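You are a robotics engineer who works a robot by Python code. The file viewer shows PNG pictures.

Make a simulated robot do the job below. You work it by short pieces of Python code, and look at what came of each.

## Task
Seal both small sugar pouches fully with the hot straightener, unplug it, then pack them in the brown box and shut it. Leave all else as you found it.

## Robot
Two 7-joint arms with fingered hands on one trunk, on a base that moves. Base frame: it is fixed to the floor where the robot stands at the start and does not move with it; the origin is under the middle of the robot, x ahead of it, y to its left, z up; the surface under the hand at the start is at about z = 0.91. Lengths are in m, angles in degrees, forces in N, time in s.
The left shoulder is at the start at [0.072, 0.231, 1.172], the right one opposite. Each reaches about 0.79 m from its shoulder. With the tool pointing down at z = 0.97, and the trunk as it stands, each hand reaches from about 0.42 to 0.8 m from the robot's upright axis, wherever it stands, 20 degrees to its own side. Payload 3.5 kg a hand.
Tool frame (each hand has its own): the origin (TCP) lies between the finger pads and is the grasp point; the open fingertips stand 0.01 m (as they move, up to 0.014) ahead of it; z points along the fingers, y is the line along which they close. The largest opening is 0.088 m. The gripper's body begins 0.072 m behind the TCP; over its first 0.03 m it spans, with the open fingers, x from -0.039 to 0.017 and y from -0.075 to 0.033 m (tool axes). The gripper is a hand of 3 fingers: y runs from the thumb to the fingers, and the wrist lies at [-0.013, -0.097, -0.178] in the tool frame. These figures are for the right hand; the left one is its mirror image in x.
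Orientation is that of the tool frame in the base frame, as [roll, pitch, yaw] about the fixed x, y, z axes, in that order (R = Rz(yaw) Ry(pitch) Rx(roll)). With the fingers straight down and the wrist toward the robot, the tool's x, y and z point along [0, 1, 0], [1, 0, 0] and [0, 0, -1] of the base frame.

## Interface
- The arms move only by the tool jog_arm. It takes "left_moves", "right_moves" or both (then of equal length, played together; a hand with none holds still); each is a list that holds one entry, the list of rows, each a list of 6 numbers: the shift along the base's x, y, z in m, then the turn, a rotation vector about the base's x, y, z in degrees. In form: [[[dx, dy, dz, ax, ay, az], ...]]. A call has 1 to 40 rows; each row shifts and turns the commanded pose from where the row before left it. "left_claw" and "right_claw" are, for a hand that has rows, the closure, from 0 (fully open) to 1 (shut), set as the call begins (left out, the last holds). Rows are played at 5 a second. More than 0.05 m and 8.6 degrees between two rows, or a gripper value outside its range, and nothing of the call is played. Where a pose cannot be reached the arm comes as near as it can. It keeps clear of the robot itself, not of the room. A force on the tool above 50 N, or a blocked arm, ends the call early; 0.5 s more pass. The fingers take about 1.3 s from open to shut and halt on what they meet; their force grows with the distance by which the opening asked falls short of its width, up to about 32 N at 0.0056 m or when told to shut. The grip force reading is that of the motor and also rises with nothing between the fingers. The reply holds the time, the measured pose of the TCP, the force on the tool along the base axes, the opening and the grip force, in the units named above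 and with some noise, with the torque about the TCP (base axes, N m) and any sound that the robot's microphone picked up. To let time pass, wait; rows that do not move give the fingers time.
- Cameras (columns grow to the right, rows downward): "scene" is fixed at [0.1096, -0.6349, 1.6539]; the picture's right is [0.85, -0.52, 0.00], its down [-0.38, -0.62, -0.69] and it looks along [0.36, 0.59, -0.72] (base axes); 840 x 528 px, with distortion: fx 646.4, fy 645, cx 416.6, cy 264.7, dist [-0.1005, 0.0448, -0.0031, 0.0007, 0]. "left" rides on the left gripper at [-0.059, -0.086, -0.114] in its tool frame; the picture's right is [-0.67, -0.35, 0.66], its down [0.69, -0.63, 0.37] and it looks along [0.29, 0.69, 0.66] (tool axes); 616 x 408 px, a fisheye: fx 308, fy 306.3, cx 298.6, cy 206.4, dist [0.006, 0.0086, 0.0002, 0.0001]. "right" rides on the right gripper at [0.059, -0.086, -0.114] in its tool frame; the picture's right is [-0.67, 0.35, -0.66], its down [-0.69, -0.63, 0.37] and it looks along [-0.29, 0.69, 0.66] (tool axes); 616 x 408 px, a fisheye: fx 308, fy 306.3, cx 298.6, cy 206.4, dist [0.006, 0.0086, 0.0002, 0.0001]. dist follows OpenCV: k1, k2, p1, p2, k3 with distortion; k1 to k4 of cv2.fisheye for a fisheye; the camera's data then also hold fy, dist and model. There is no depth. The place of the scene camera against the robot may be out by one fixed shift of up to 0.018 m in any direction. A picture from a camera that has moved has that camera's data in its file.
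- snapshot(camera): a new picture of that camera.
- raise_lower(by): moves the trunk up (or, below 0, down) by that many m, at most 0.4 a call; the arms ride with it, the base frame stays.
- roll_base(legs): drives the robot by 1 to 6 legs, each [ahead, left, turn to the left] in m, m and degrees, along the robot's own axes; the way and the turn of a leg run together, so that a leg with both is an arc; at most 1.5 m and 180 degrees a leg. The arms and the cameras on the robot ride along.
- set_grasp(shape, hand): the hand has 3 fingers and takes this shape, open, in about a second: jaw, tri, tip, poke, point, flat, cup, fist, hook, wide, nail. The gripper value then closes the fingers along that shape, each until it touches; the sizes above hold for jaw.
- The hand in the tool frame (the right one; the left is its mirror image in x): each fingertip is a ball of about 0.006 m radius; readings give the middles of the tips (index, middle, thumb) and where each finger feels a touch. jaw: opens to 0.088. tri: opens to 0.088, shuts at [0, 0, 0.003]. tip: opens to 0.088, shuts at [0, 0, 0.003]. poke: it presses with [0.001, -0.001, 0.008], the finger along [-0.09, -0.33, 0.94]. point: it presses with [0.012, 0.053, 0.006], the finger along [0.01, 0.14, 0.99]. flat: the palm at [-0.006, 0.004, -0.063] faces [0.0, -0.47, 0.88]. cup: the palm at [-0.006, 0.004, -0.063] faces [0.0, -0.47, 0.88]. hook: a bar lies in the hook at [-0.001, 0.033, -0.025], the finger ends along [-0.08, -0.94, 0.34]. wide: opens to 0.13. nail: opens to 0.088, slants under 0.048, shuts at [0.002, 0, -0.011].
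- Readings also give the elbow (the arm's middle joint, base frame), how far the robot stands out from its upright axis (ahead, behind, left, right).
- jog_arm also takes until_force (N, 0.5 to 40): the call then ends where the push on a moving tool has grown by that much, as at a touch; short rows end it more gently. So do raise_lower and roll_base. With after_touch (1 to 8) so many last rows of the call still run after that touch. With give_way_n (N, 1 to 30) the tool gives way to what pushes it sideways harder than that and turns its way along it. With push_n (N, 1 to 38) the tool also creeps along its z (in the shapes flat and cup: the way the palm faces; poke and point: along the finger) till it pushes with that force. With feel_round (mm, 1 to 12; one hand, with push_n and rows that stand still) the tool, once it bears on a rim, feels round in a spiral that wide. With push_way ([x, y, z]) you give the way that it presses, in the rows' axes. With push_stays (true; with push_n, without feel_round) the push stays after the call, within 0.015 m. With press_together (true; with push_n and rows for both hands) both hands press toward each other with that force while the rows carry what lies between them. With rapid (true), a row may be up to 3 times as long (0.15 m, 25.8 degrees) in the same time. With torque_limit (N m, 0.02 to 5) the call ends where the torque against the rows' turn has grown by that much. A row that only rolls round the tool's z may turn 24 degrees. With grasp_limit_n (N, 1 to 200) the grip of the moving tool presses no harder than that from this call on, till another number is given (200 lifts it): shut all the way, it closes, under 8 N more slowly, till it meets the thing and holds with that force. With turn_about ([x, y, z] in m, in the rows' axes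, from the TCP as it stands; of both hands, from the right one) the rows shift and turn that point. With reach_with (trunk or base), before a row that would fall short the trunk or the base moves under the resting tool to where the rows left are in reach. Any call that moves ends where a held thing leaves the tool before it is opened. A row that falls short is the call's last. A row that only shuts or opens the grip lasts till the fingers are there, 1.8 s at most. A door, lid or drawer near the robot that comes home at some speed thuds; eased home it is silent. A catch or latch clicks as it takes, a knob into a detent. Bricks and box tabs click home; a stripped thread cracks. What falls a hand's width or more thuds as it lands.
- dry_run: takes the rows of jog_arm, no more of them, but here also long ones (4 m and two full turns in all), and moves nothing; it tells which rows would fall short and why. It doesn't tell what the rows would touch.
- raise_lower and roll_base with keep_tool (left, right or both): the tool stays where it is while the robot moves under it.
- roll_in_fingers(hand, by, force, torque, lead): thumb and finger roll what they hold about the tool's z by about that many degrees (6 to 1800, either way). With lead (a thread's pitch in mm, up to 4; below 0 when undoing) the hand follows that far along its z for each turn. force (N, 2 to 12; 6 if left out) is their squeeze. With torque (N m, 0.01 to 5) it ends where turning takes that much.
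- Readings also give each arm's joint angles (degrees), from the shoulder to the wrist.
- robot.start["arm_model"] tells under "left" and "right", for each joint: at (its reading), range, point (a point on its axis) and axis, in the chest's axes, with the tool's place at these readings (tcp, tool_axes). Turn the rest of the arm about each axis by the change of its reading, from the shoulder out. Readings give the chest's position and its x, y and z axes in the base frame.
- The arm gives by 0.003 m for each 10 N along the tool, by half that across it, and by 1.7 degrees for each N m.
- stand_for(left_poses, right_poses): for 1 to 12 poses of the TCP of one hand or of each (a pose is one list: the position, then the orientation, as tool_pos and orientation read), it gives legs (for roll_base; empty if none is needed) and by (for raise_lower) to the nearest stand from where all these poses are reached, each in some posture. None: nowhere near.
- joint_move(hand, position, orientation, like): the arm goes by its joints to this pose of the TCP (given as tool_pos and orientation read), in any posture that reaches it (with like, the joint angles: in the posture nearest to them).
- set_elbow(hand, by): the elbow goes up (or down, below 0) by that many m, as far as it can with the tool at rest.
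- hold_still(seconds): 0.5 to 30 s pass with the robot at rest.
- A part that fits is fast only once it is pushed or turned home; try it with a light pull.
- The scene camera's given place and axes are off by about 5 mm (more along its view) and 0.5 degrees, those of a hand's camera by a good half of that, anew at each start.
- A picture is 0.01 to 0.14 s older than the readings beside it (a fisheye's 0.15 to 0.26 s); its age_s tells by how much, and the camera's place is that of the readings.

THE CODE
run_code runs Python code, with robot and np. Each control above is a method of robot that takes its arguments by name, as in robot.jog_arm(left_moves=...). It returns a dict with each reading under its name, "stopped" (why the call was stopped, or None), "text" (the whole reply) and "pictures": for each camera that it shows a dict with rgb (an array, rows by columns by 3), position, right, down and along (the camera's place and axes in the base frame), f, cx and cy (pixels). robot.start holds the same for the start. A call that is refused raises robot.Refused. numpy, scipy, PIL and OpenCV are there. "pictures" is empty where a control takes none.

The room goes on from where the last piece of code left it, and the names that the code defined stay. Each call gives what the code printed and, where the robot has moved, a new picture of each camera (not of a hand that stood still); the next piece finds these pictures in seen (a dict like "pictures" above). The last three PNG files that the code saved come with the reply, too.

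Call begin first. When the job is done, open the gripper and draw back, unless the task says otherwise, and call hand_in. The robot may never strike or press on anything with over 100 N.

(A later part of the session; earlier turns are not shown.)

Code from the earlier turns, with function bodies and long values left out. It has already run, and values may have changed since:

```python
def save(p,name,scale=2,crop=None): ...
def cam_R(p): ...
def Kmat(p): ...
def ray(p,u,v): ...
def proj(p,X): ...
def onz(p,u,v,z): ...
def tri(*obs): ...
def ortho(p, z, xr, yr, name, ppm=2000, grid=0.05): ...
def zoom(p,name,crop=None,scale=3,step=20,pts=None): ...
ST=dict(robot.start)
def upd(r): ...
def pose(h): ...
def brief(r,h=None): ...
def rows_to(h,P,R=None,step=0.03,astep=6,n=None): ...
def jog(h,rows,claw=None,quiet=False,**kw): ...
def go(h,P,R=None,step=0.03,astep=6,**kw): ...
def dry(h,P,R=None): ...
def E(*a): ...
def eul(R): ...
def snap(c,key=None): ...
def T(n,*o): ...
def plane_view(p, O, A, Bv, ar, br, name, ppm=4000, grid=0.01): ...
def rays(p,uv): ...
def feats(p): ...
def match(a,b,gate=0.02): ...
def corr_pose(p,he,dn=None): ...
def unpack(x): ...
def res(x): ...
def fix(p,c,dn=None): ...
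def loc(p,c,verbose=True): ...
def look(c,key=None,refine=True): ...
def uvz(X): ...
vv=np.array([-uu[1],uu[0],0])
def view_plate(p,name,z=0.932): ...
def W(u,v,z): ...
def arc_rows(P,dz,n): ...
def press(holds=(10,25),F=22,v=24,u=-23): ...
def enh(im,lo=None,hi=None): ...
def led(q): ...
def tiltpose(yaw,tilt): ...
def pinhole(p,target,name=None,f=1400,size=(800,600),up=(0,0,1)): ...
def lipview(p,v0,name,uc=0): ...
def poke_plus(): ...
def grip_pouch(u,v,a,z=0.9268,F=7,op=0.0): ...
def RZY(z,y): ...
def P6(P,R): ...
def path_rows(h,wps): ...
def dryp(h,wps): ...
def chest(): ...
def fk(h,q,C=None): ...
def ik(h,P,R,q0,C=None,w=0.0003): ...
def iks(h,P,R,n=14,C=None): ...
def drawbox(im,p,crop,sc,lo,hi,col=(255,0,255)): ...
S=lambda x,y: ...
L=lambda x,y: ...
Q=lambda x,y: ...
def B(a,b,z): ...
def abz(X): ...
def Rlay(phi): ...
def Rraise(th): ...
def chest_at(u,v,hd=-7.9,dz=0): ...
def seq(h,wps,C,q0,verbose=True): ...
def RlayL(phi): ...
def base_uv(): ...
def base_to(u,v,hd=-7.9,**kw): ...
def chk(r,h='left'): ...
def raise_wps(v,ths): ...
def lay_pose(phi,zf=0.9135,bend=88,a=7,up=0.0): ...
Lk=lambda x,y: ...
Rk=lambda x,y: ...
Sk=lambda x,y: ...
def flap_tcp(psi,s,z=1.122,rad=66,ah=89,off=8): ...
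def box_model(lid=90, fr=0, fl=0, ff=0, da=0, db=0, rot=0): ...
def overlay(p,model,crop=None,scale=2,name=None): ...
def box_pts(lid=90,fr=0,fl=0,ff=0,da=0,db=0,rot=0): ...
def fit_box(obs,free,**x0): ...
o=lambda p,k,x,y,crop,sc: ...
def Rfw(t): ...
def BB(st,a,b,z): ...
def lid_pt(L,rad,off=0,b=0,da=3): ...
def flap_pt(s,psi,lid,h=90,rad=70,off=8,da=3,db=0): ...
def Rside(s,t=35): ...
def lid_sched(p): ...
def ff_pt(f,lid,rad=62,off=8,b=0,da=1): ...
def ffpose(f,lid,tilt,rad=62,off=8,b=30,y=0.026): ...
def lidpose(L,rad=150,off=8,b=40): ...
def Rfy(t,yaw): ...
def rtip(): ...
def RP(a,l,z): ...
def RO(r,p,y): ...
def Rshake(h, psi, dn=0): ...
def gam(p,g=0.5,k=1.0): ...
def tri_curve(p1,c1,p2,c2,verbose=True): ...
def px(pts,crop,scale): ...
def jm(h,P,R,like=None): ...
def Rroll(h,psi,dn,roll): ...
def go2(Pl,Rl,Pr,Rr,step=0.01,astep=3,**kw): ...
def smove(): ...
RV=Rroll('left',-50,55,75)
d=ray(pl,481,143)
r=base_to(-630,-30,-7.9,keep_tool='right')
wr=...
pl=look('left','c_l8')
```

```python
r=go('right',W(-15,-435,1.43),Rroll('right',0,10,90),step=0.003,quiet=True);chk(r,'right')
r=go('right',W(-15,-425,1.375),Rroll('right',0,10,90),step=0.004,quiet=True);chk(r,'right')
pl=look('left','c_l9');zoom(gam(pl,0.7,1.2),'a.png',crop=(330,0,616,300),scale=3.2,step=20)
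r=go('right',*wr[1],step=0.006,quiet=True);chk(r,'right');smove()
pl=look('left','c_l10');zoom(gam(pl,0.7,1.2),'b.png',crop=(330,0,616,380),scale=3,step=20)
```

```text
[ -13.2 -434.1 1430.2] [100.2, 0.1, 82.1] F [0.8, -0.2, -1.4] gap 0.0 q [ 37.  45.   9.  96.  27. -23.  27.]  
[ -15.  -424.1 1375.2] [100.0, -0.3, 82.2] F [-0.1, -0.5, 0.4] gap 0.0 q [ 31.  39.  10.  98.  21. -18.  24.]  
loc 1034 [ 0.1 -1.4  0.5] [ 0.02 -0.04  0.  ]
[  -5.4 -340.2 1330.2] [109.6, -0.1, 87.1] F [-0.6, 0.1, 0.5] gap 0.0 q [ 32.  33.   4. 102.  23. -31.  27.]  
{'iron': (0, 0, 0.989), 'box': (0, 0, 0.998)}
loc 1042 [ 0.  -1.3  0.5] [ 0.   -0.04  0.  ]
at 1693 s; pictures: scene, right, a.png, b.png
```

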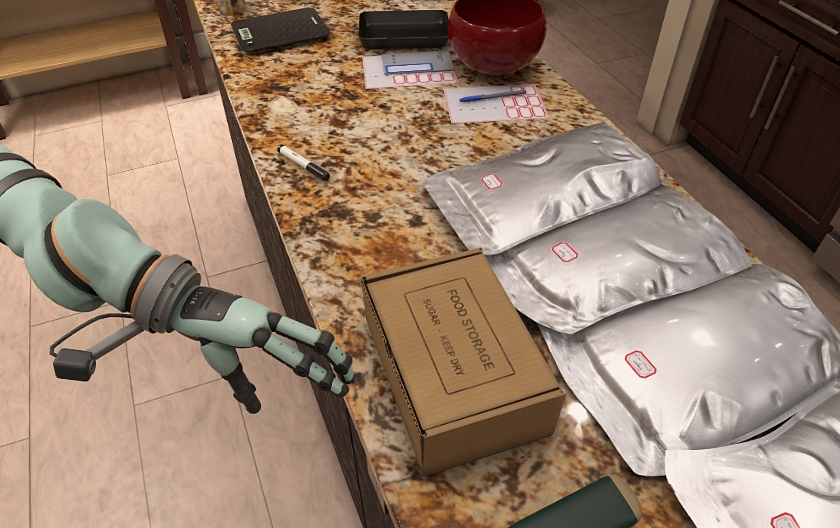

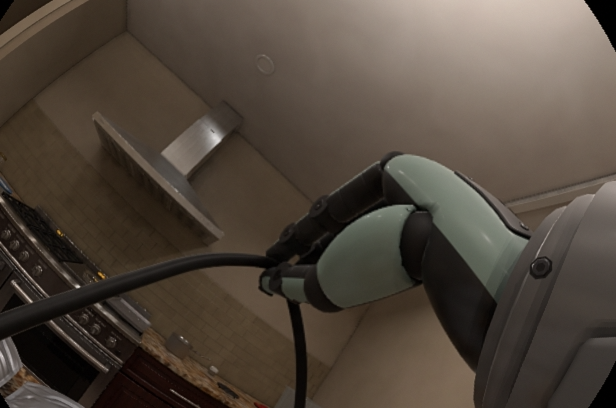

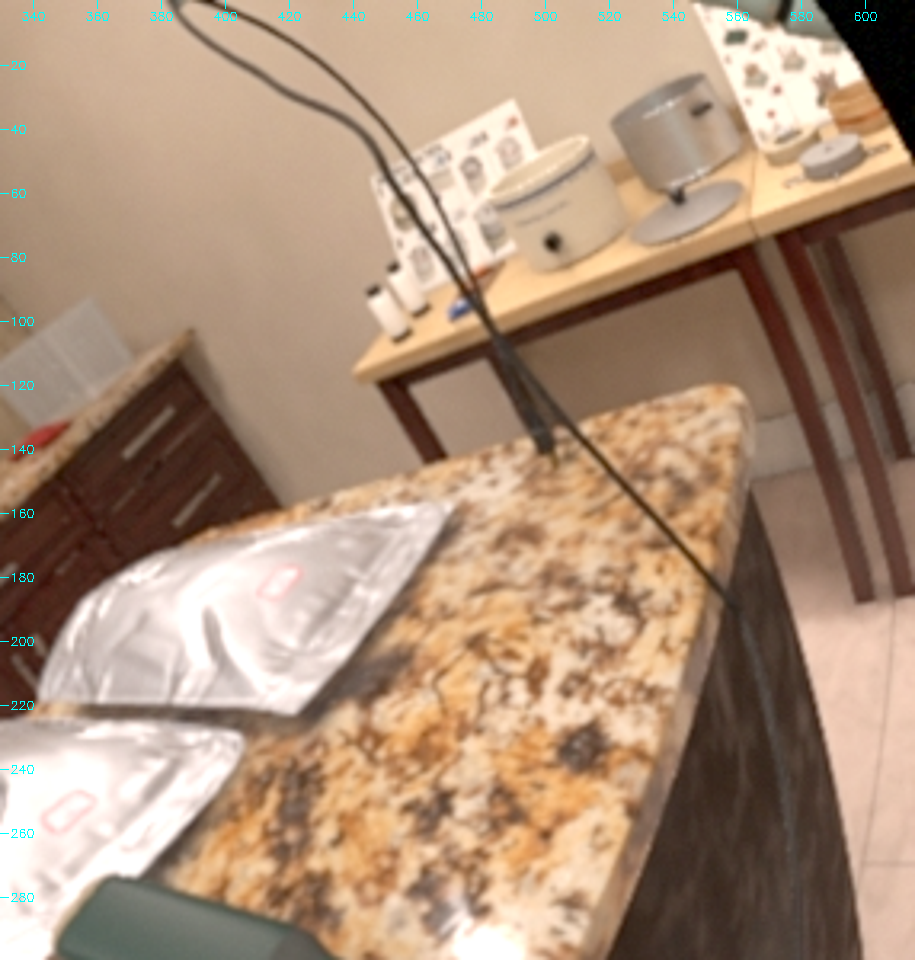

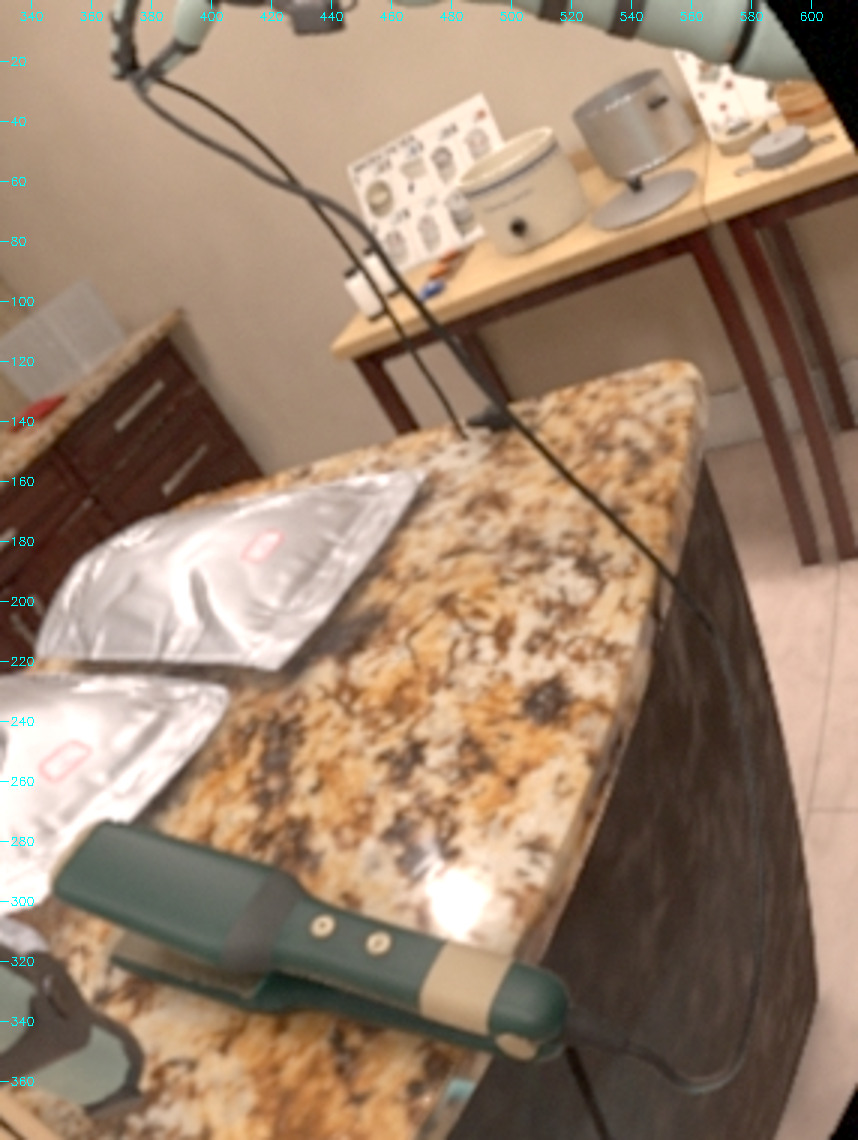

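```python
for a,b in [(495,140),(486,140),(484,146)]: print(uvz(onz(pl,a,b,0.918)))
r=go('right',W(0,-230,1.28),Rroll('right',12,25,90),step=0.005,quiet=True);chk(r,'right');smove()
r=robot.hold_still(seconds=1);upd(r);print(r.get('right_mean force'))
pl=look('left','c_l10');zoom(gam(pl,0.7,1.2),'b.png',crop=(330,0,616,380),scale=3,step=20)
```

```text
[  16.7 -534.8  918. ]
[  52.5 -551.   918. ]
[  48.  -517.2  918. ]
[  -0.7 -232.1 1280.6] [115.5, 0.2, 94.4] F [-0.9, 0.3, -1.1] gap 0.0 q [ 34.  24.  -5. 103.  20. -35.  27.]  
{'iron': (0, 0, 0.99), 'box': (0, 0, 0.998)}
[-0.09, -0.23, -0.41]
loc 1055 [-0.5 -0.2  0.4] [ 0.04 -0.05 -0.06]
at 1700 s; pictures: scene, right, b.png
```

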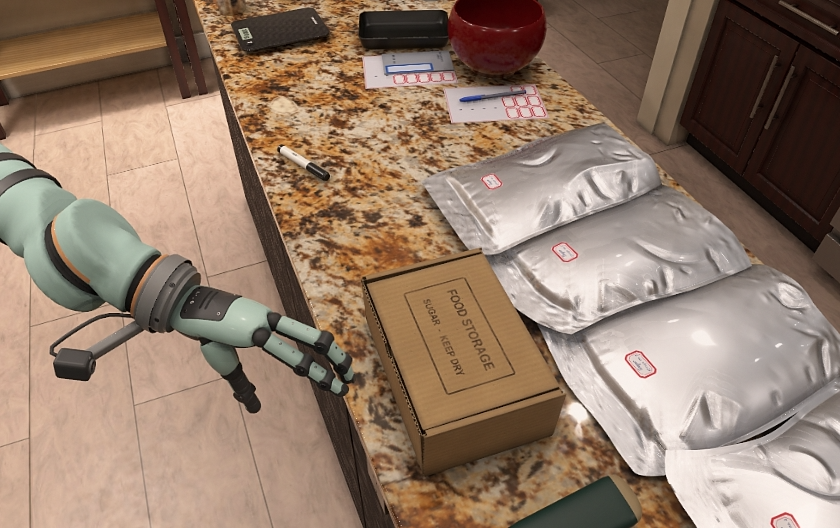

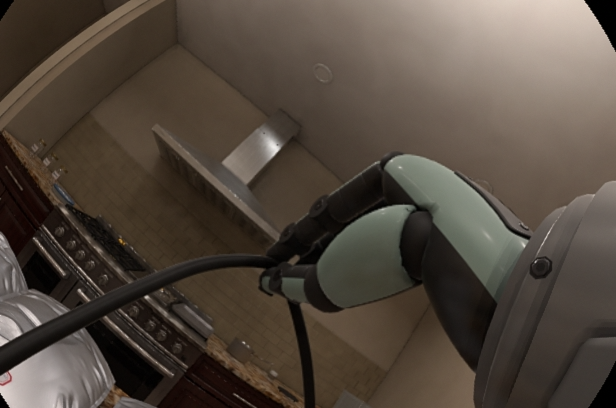

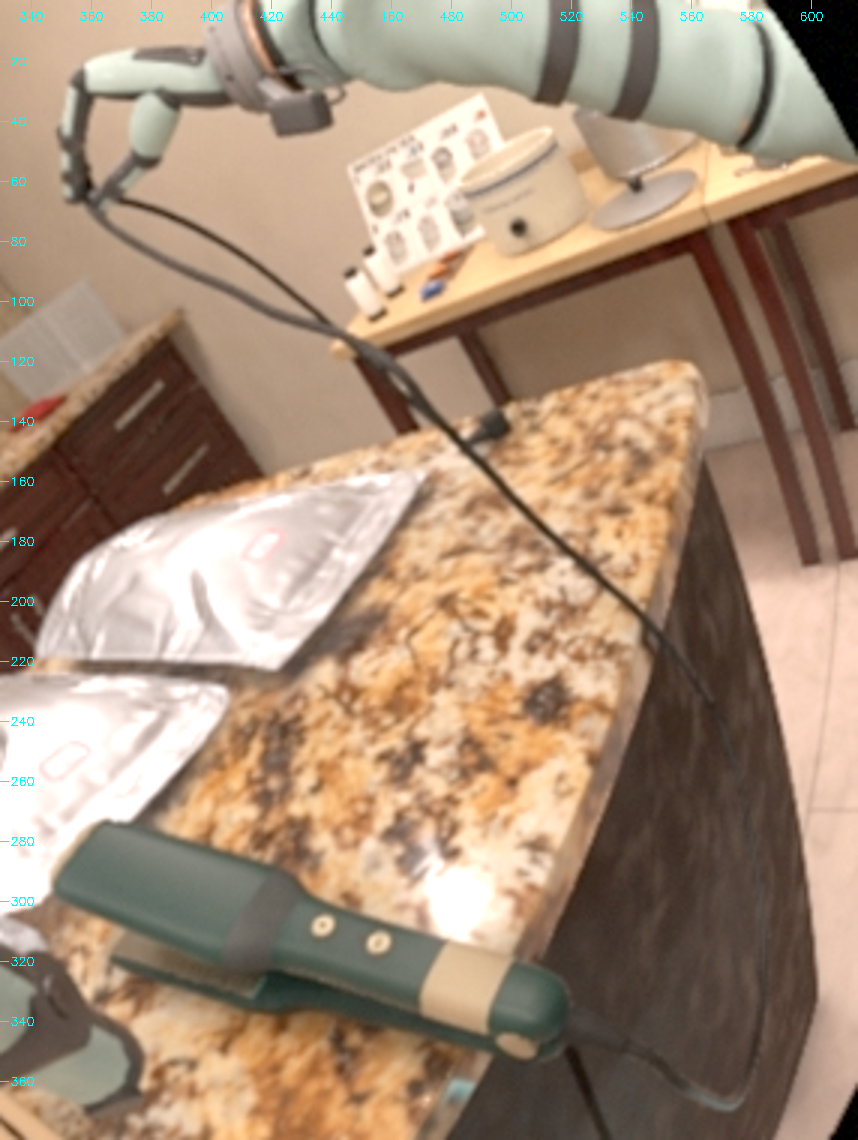

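```python
r=go('right',W(-15,-130,1.23),Rroll('right',35,35,90),step=0.005,astep=2,quiet=True);chk(r,'right');smove()
r=robot.hold_still(seconds=1);upd(r);print(r.get('right_mean force'))
pl=look('left','c_l10');zoom(gam(pl,0.7,1.2),'b.png',crop=(280,0,616,400),scale=2.8,step=20)
```

```text
[ -14.5 -131.2 1230.3] [124.5, 0.0, 116.6] F [-0.6, -0.8, -0.6] gap 0.0 q [ 41.  37. -26.  97.  44. -25.  21.]  
{'iron': (0, 0, 0.989), 'box': (0, 0, 0.998)}
[-0.06, -0.14, -0.59]
loc 893 [-0.5 -0.3  0.4] [ 0.05 -0.05 -0.06]
at 1706 s; pictures: scene, right, b.png
```

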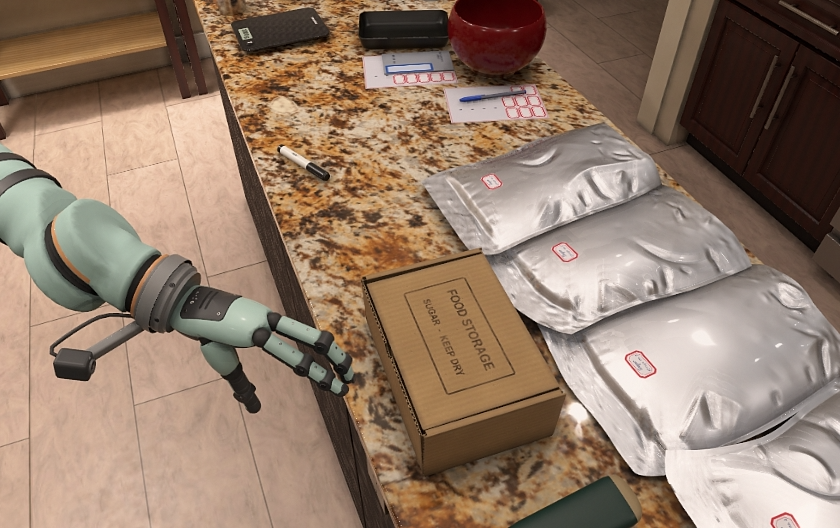

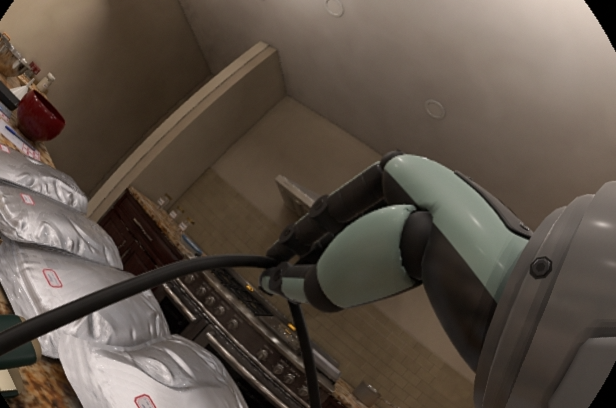

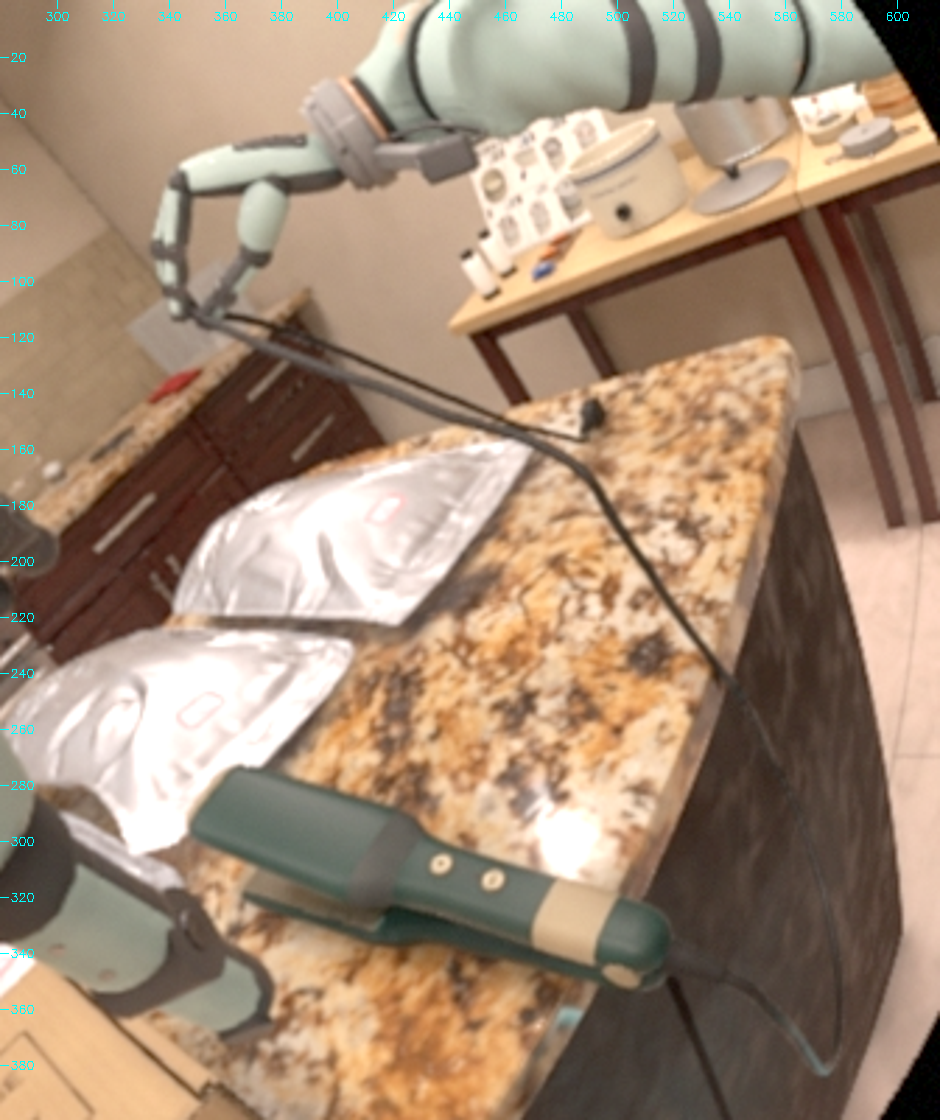

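```python
r=go('left',W(-240,200,1.22),RV,quiet=True);chk(r)
r=robot.raise_lower(by=-0.12,keep_tool='both');upd(r);chk(r);chk(r,'right');print(uvz(ST['chest position']))
wr=[(W(-35,-100,1.11),Rroll('right',55,48,90)),(W(-55,-100,1.0),Rroll('right',70,60,90)),(W(-65,-100,0.925),Rroll('right',75,68,90))]
dryp('right',wr);seq('right',wr,chest(),ST['right_joint angles']);
r=go('right',*wr[0],step=0.006,astep=2,quiet=True);chk(r,'right');smove()
r=robot.hold_still(seconds=1);upd(r);print(r.get('right_mean force'))
pl=look('left','c_l10');zoom(gam(pl,0.7,1.2),'b.png',crop=(280,0,616,400),scale=2.8,step=20)
```

```text
[-239.6  200.  1219.2] [145.8, 8.6, 44.5] F [-0.5, -0.2, -0.6] gap 0.0859 q [  2. 104.  -9. 136.  43.  -6.  64.]  
[-239.8  199.7 1219.3] [145.8, 8.6, 44.4] F [0.1, 0.1, -0.8] gap 0.0859 q [ -9. 107.   3. 136.  44.  -4.  66.]  ['left hand out of reach, approached as far as the arm can: row 1']
[ -16.  -128.1 1231.4] [124.5, 0.0, 116.6] F [-0.1, 0.2, 0.4] gap 0.0 q [ 42.  38. -26.  98.  44. -27.  24.]  ['left hand out of reach, approached as far as the arm can: row 1']
[-652.6  -27.6 1304.3]
every row is in reach
right fingertips at the last pose, as now bent (base frame): [[0.311, -0.596, 0.921], [0.324, -0.605, 0.92], [0.31, -0.609, 0.917]]
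[ 39.  25. -17.  80.  98. -50. -34.] err 0.000 elbow [-396. -360. 1110.] wrist [-134. -264. 1177.]
[ 42.  20. -19.  59. 111. -69. -52.] err 0.000 elbow [-382. -332. 1114.] wrist [-102. -267. 1106.]
[ 46.  16. -21.  42. 110. -72. -63.] err 0.000 elbow [-368. -303. 1122.] wrist [ -93. -254. 1054.]
[ -34.2 -101.1 1108.9] [138.1, -0.2, 137.4] F [-0.7, -0.5, -0.4] gap 0.0 q [ 78.  52. -96.  82.  53.  22.  26.]  
{'iron': (0, 0, 0.99), 'box': (0, 0, 0.998)}
[-0.02, 0.3, -0.3]
loc 800 [0.1 0.2 0.2] [ 0.12  0.01 -0.  ]
at 1715 s; pictures: scene, right, left, b.png
```

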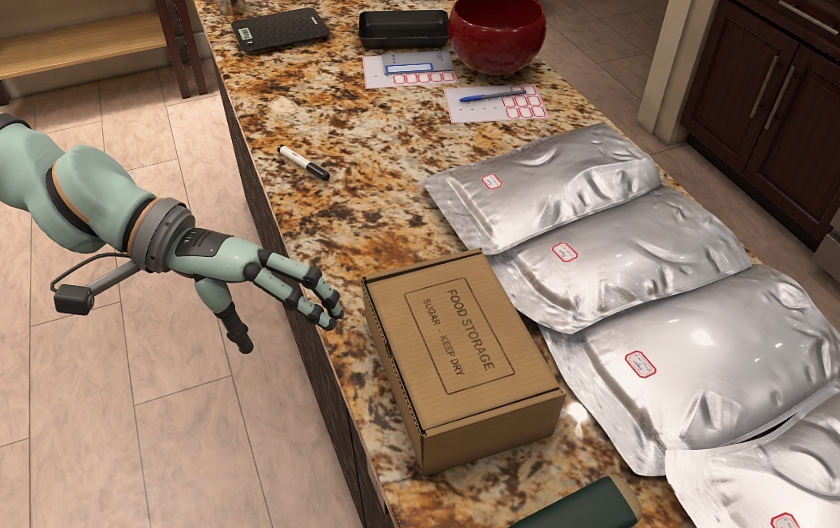

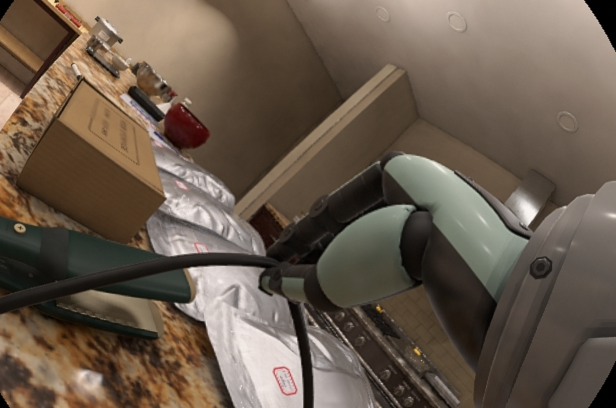

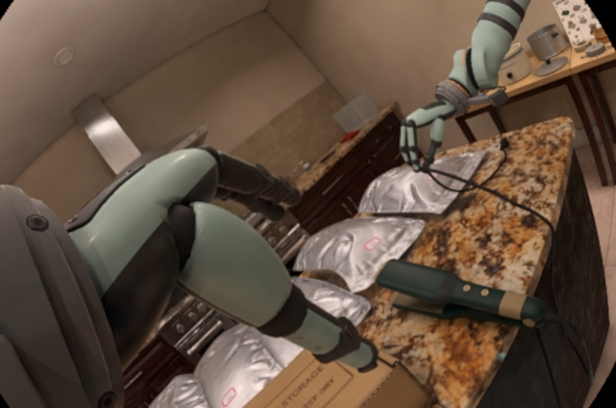

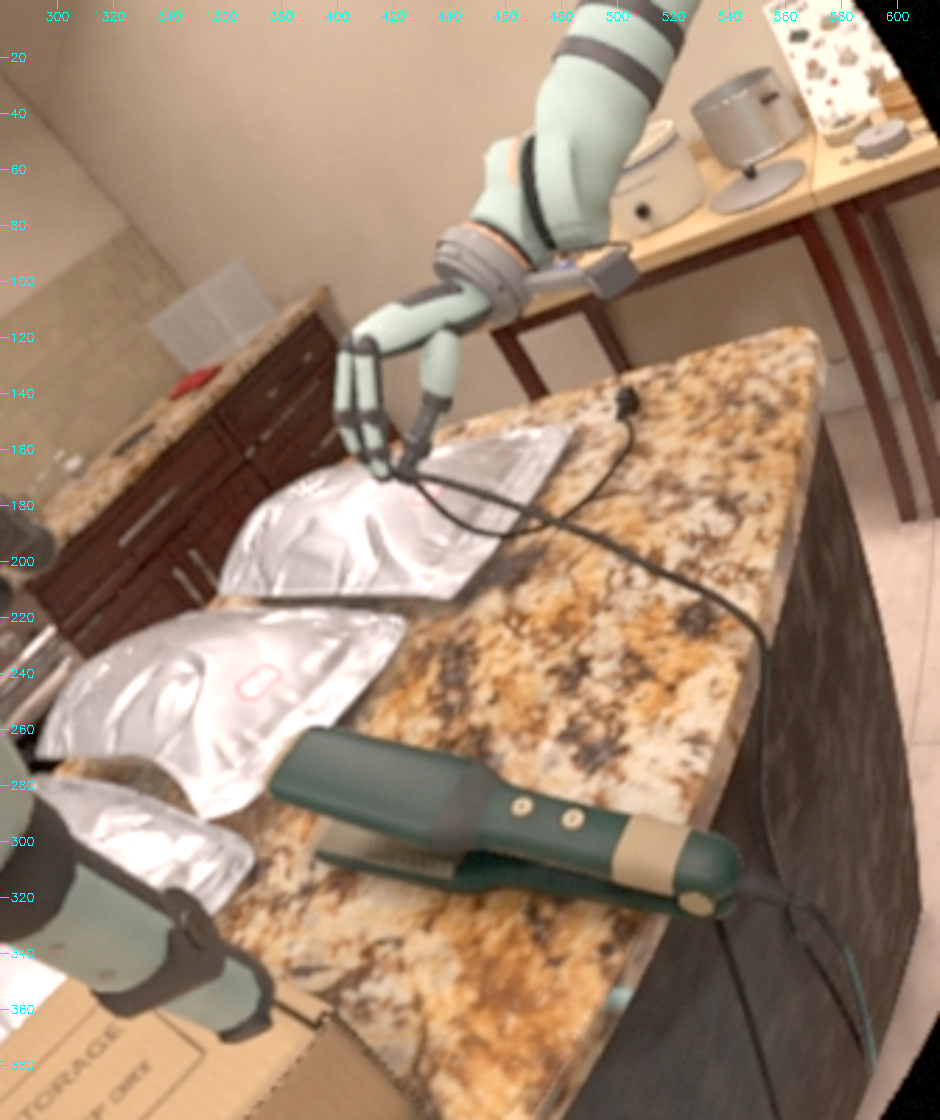

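```python
dryp('right',wr[1:]);
r=go('right',*wr[1],step=0.006,astep=2,quiet=True);ok=chk(r,'right');smove()
pl=look('left','c_l10');zoom(gam(pl,0.7,1.2),'a.png',crop=(340,60,616,400),scale=3,step=20)
if ok:
    r=go('right',W(-62,-100,0.935),Rroll('right',75,65,90),step=0.005,astep=2,quiet=True,until_force=3);chk(r,'right');smove()
r=robot.hold_still(seconds=2);upd(r);print(r.get('right_mean force'))
pl=look('left','c_l11');zoom(gam(pl,0.7,1.2),'b.png',crop=(340,60,616,400),scale=3,step=20)
```

```text
every row is in reach
right fingertips at the last pose, as now bent (base frame): [[0.31, -0.595, 0.922], [0.323, -0.602, 0.922], [0.309, -0.608, 0.918]]
[ -56.2  -99.7 1000.6] [150.0, 0.4, 152.4] F [0.2, -0.6, -1.4] gap 0.0 q [  81.   37. -118.   60.   30.   44.   39.]  
{'iron': (0, 0, 0.99), 'box': (0, 0, 0.999)}
loc 862 [0.  0.1 0.2] [ 0.13  0.   -0.02]
[ -61.2 -100.5  934. ] [155.1, -0.4, 156.6] F [-0.4, -0.4, 0.8] gap 0.0 q [  75.   27. -123.   43.   23.   54.   42.]  
{'iron': (0, 0, 0.99), 'box': (0, 0, 0.998)}
[-0.14, 0.21, -0.11]
loc 799 [-0.1  0.1  0.2] [ 0.14 -0.01 -0.  ]
at 1724 s; pictures: scene, right, a.png, b.png
```

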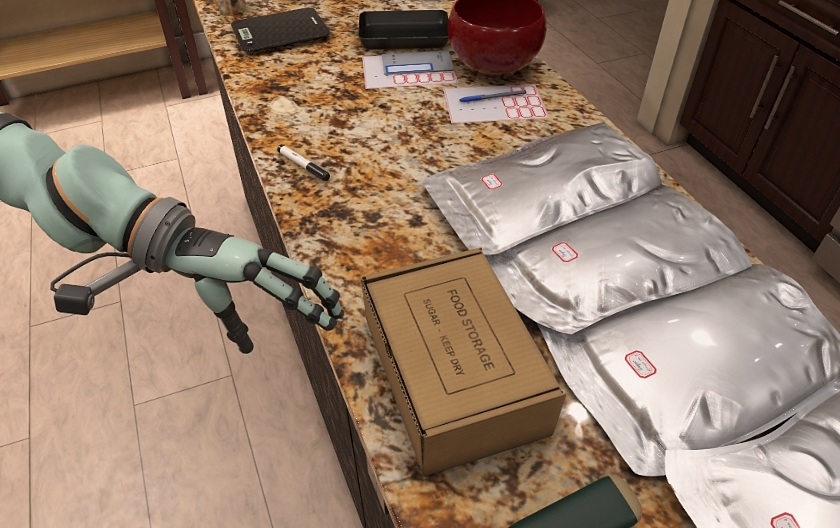

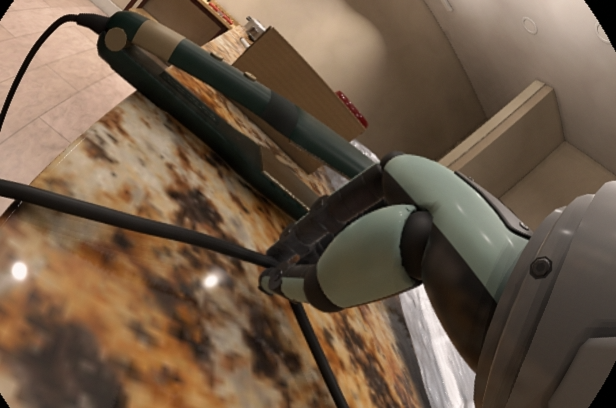

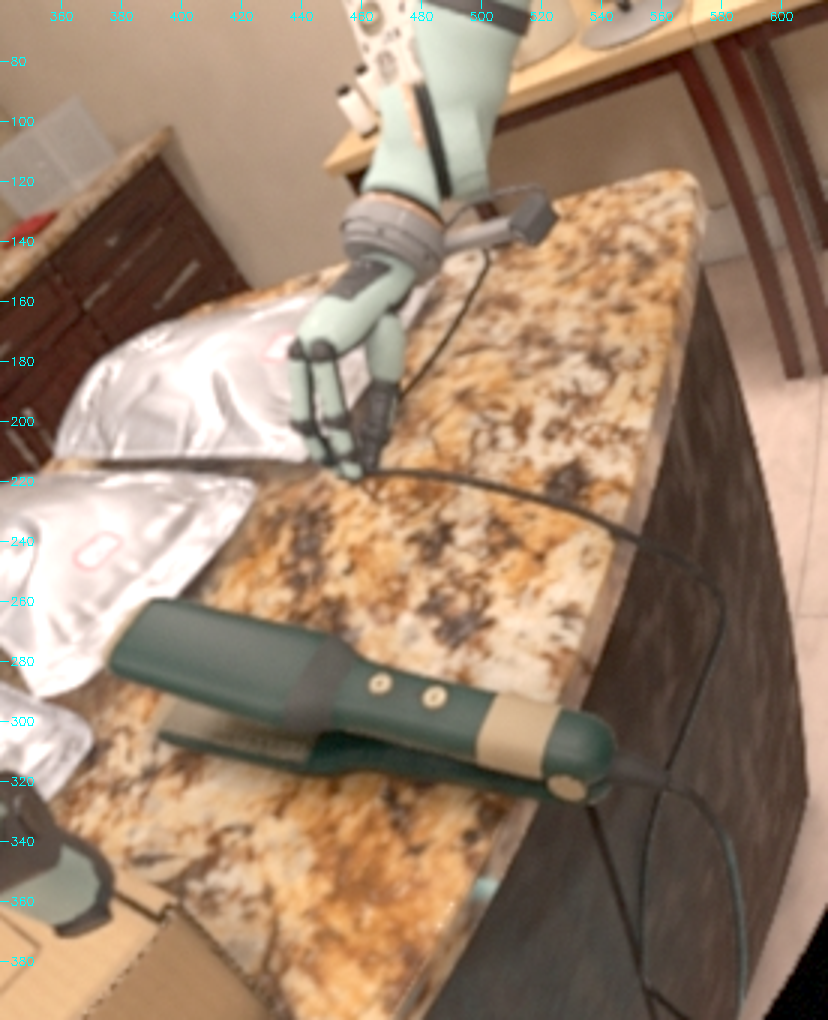

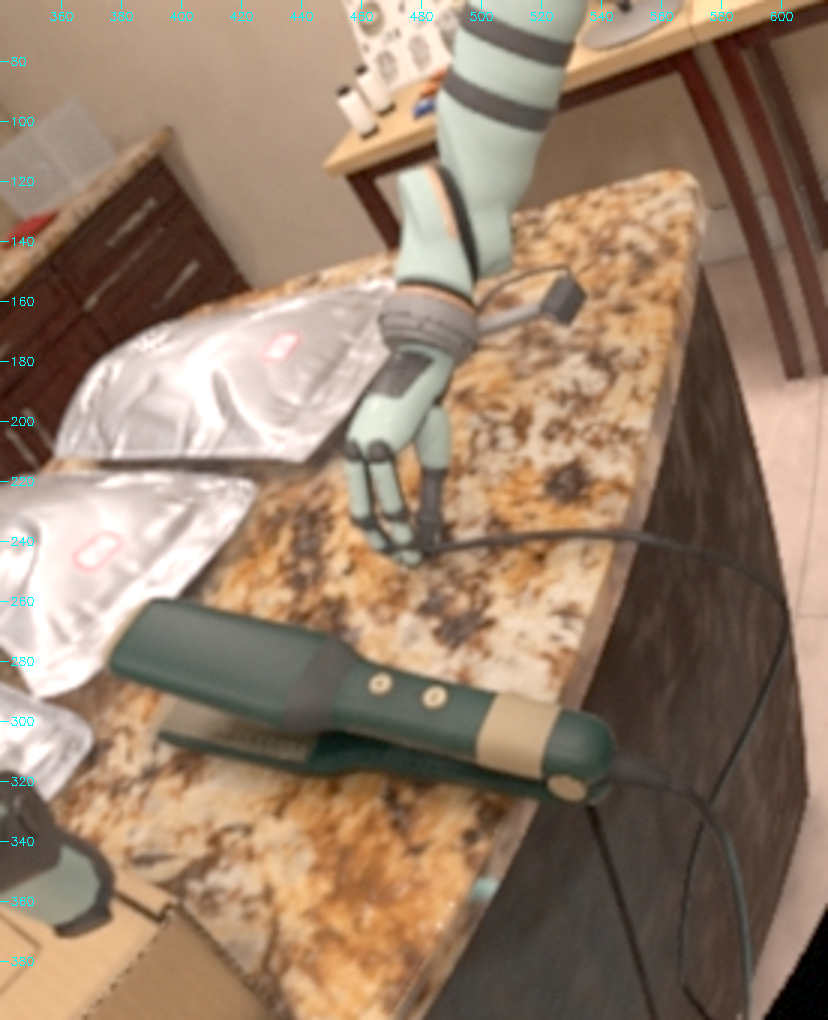

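```python
r=go('left',W(-260,220,1.08),Rroll('left',-55,50,70),quiet=True,until_force=4);chk(r)
pl=look('left','c_l12');zoom(gam(pl,0.7,1.2),'a.png',crop=(340,60,616,400),scale=3,step=20)
r=base_to(-600,-28,-8.1,until_force=5);chk(r,'right');chk(r);smove()
P,R=pose('right');r=go('right',W(-12,-95,0.93),R,step=0.004,quiet=True,until_force=3);chk(r,'right');smove()
r=robot.hold_still(seconds=2);upd(r);print(r.get('right_mean force'))
pl=look('left','c_l13');zoom(gam(pl,0.7,1.2),'b.png',crop=(340,60,616,400),scale=3,step=20)
```

```text
[-259.4  219.  1080.4] [142.1, 12.5, 42.9] F [0.9, -0.7, -0.2] gap 0.0859 q [ -8.  83. -20. 127.  27.   5.  48.]  
loc 348 [-1.5  0.5 -0. ] [ 0.01 -0.01  0.04]
base [-596.7  -28.1   -8.1] None []
[ -31.8 -100.2  933.1] [155.1, -0.3, 157.0] F [0.8, 0.0, 0.7] gap 0.0 q [  75.   26. -123.   42.   22.   54.   42.]  
[-229.7  220.9 1080.9] [142.1, 12.6, 42.9] F [-0.3, 0.1, 0.3] gap 0.0859 q [ -8.  83. -20. 127.  27.   6.  48.]  
{'iron': (0, 0, 0.99), 'box': (0, 0, 0.999)}
[-11.7 -95.6 931.9] [155.1, -0.3, 157.0] F [0.1, -0.2, 0.5] gap 0.0 q [  71.   17. -126.   20.   17.   66.   47.]  
{'iron': (0, 0, 0.99), 'box': (0, 0, 0.999)}
[-0.15, 0.14, 0.18]
loc 409 [-0.2  0.3  0.5] [ 0.12 -0.14  0.08]
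at 1736 s; pictures: scene, right, left, a.png, b.png
```

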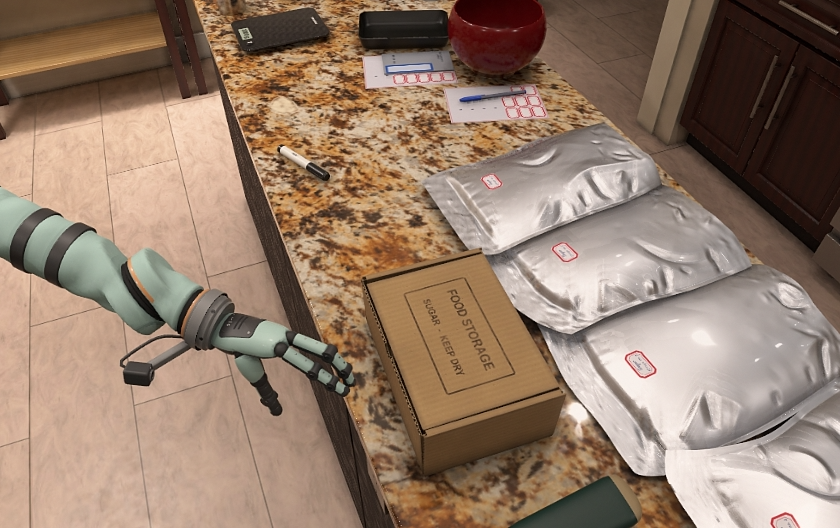

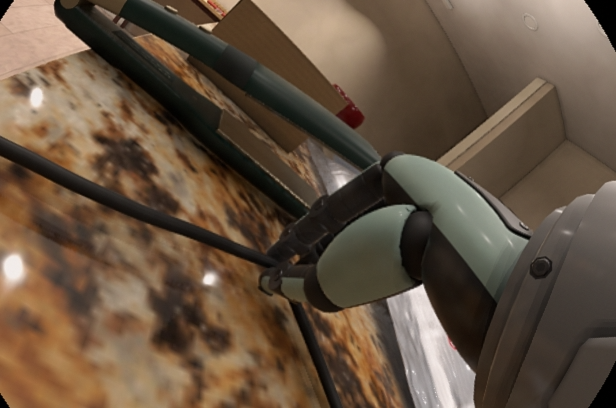

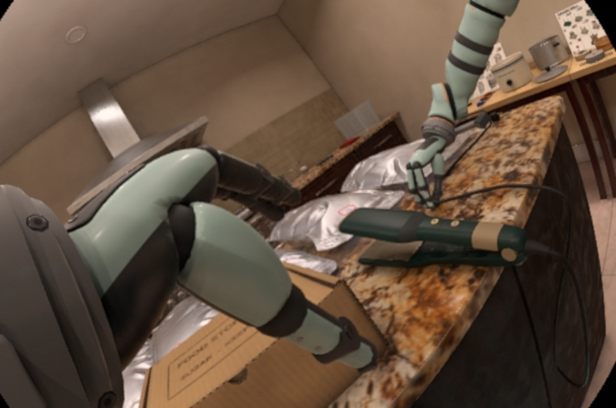

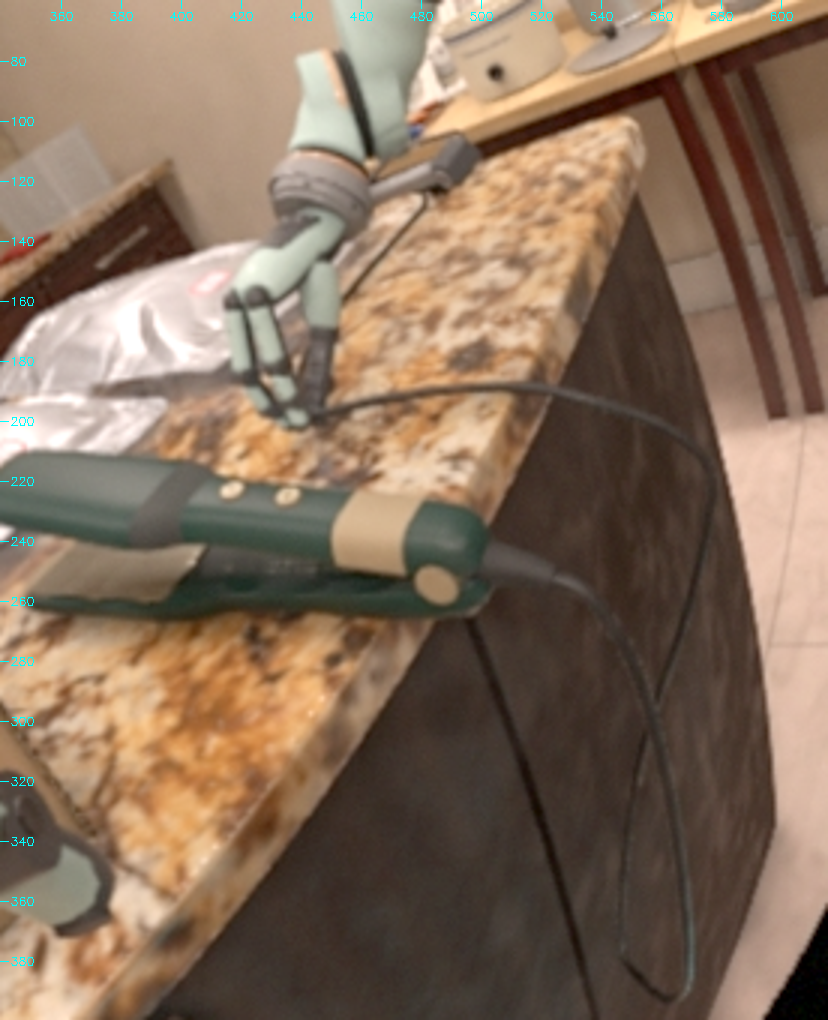

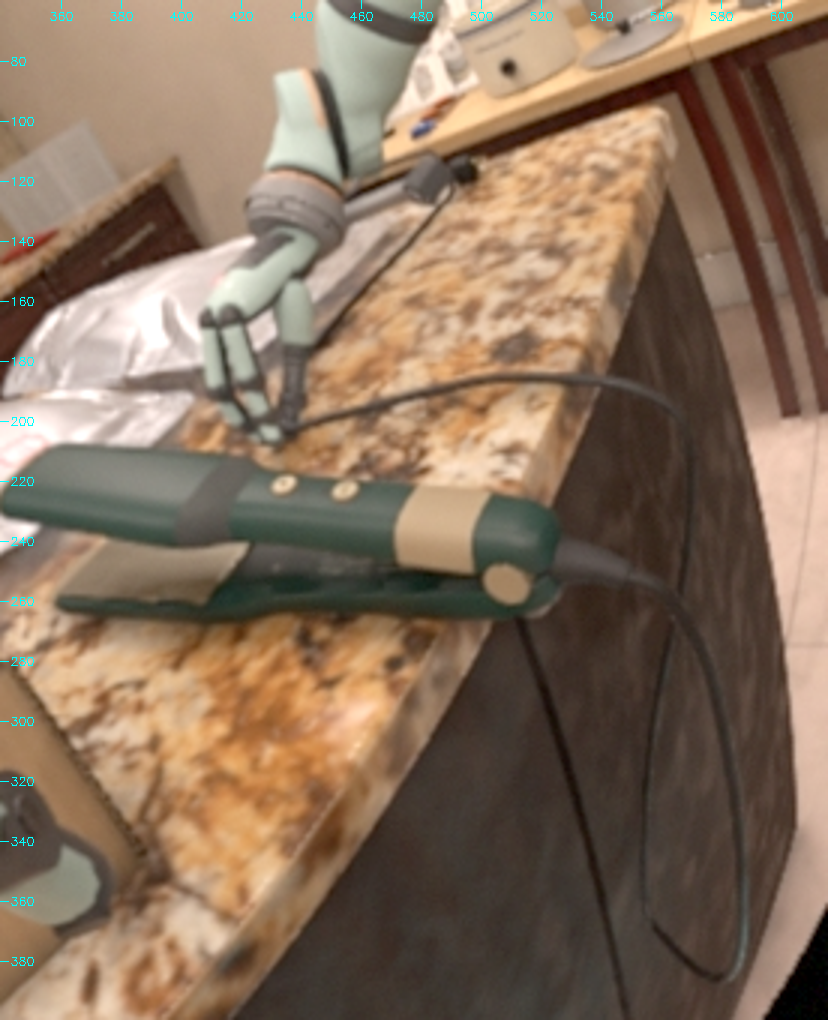

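```python
print(uvz(onz(pl,494,117,0.92)), uvz(onz(pl,488,128,0.913)), uvz(onz(pl,446,174,0.913)))
r=go('left',W(-170,120,1.25),Rroll('left',-60,60,75),quiet=True,until_force=4);chk(r)
pl2=look('left','c_l14');zoom(gam(pl2,0.7,1.2),'a.png',crop=(380,40,616,340),scale=3.5,step=20)
```

```text
[  21.  -530.8  920. ] [  24.3 -472.6  913. ] [  48.5 -243.5  913. ]
[-170.5  120.1 1250.3] [150.9, 7.5, 35.4] F [0.3, 0.1, 1.0] gap 0.0859 q [ 84.  92. -79. 130.  86. -17.  33.]  
loc 995 [-0.5  0.2 -2.5] [-0.11 -0.39 -0.  ]
at 1745 s; pictures: scene, left, a.png
```

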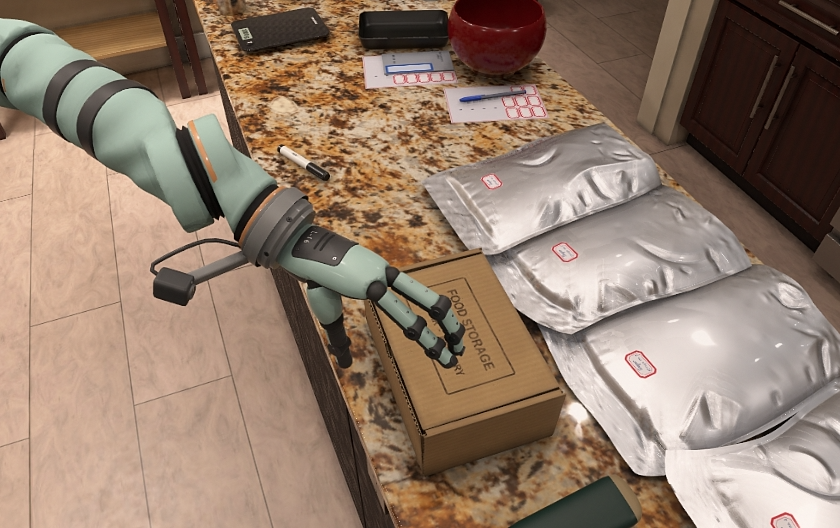

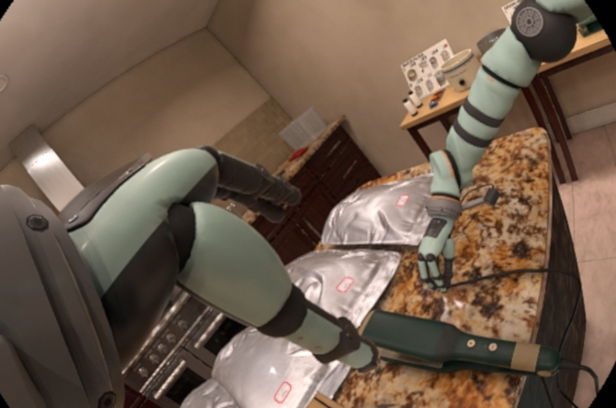

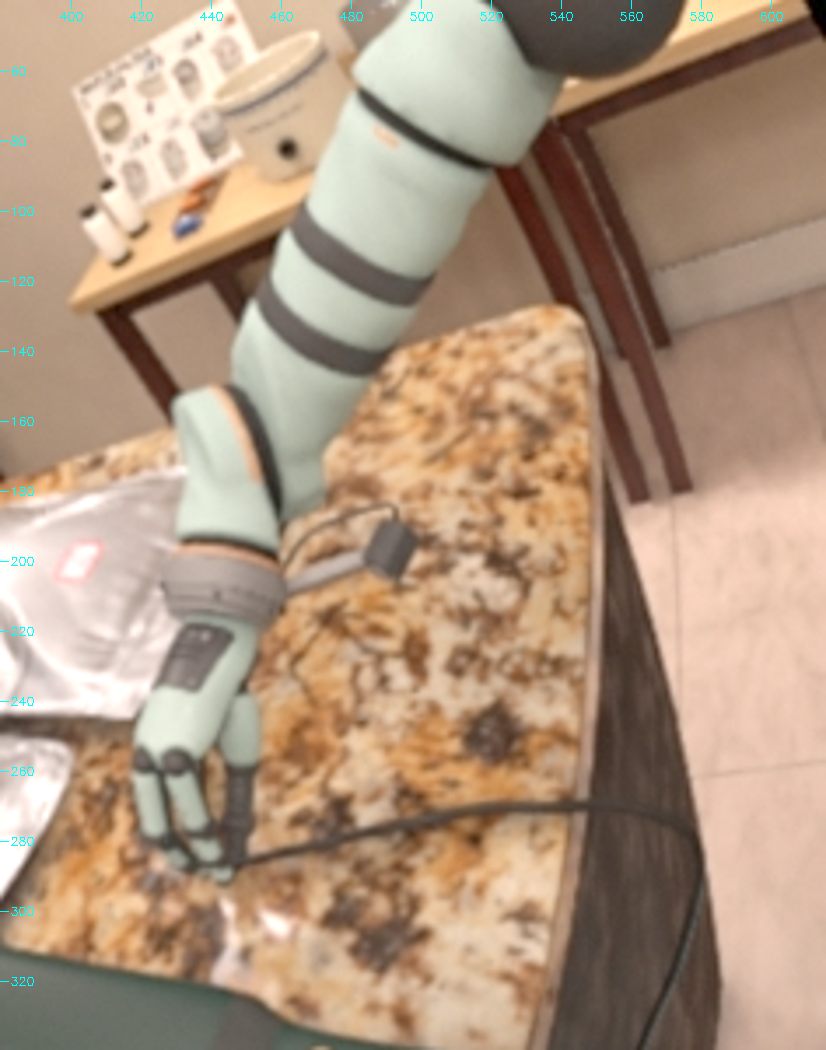

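```python
r=go('left',W(-260,220,1.12),Rroll('left',-55,50,70),quiet=True);chk(r)
R=Rroll('right',68,63,90)
r=go('right',W(-28,-75,0.922),R,step=0.003,astep=1,quiet=True,until_force=3);chk(r,'right');smove()
r=robot.hold_still(seconds=2);upd(r);print(r.get('right_mean force'))
pl=look('left','c_l15');zoom(gam(pl,0.7,1.2),'a.png',crop=(340,60,616,400),scale=3,step=20)
r=jog('right',[[0]*6]*5,claw=0.85,quiet=True);chk(r,'right')
r=robot.hold_still(seconds=2);upd(r);print(r.get('right_mean force'))
pl=look('left','c_l16');zoom(gam(pl,0.7,1.2),'b.png',crop=(340,60,616,400),scale=3,step=20)
```

```text
[-260.2  221.  1118.1] [141.4, 12.3, 42.6] F [0.3, 0.1, -0.5] gap 0.0859 q [-25.  86.  -2. 135.  16.   4.  64.]  
[-22.2 -83.  926.4] [153.9, 0.0, 152.6] F [0.5, -0.7, 1.3] gap 0.0 q [  73.   24. -120.   39.   25.   50.   44.] stopped in row 7 (right hand): the force on the tool changed by as much as was asked; the commanded pose now lies on the row's line, as far along as the tool got 
{'iron': (0, 0, 0.99), 'box': (0, 0, 0.999)}
[0.5, 0.48, 1.97]
loc 426 [-0.6 -0.2  0.7] [-0.05 -0.04  0.03]
[-22.8 -84.  925.4] [153.8, 0.0, 152.6] F [-0.3, 0.5, 3.6] gap 0.0154 q [  73.   24. -120.   39.   25.   50.   44.]  
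[-0.02, 0.39, 3.65]
loc 423 [-0.7 -0.1  0.8] [-0.06 -0.04  0.03]
at 1755 s; pictures: scene, right, left, a.png, b.png
```

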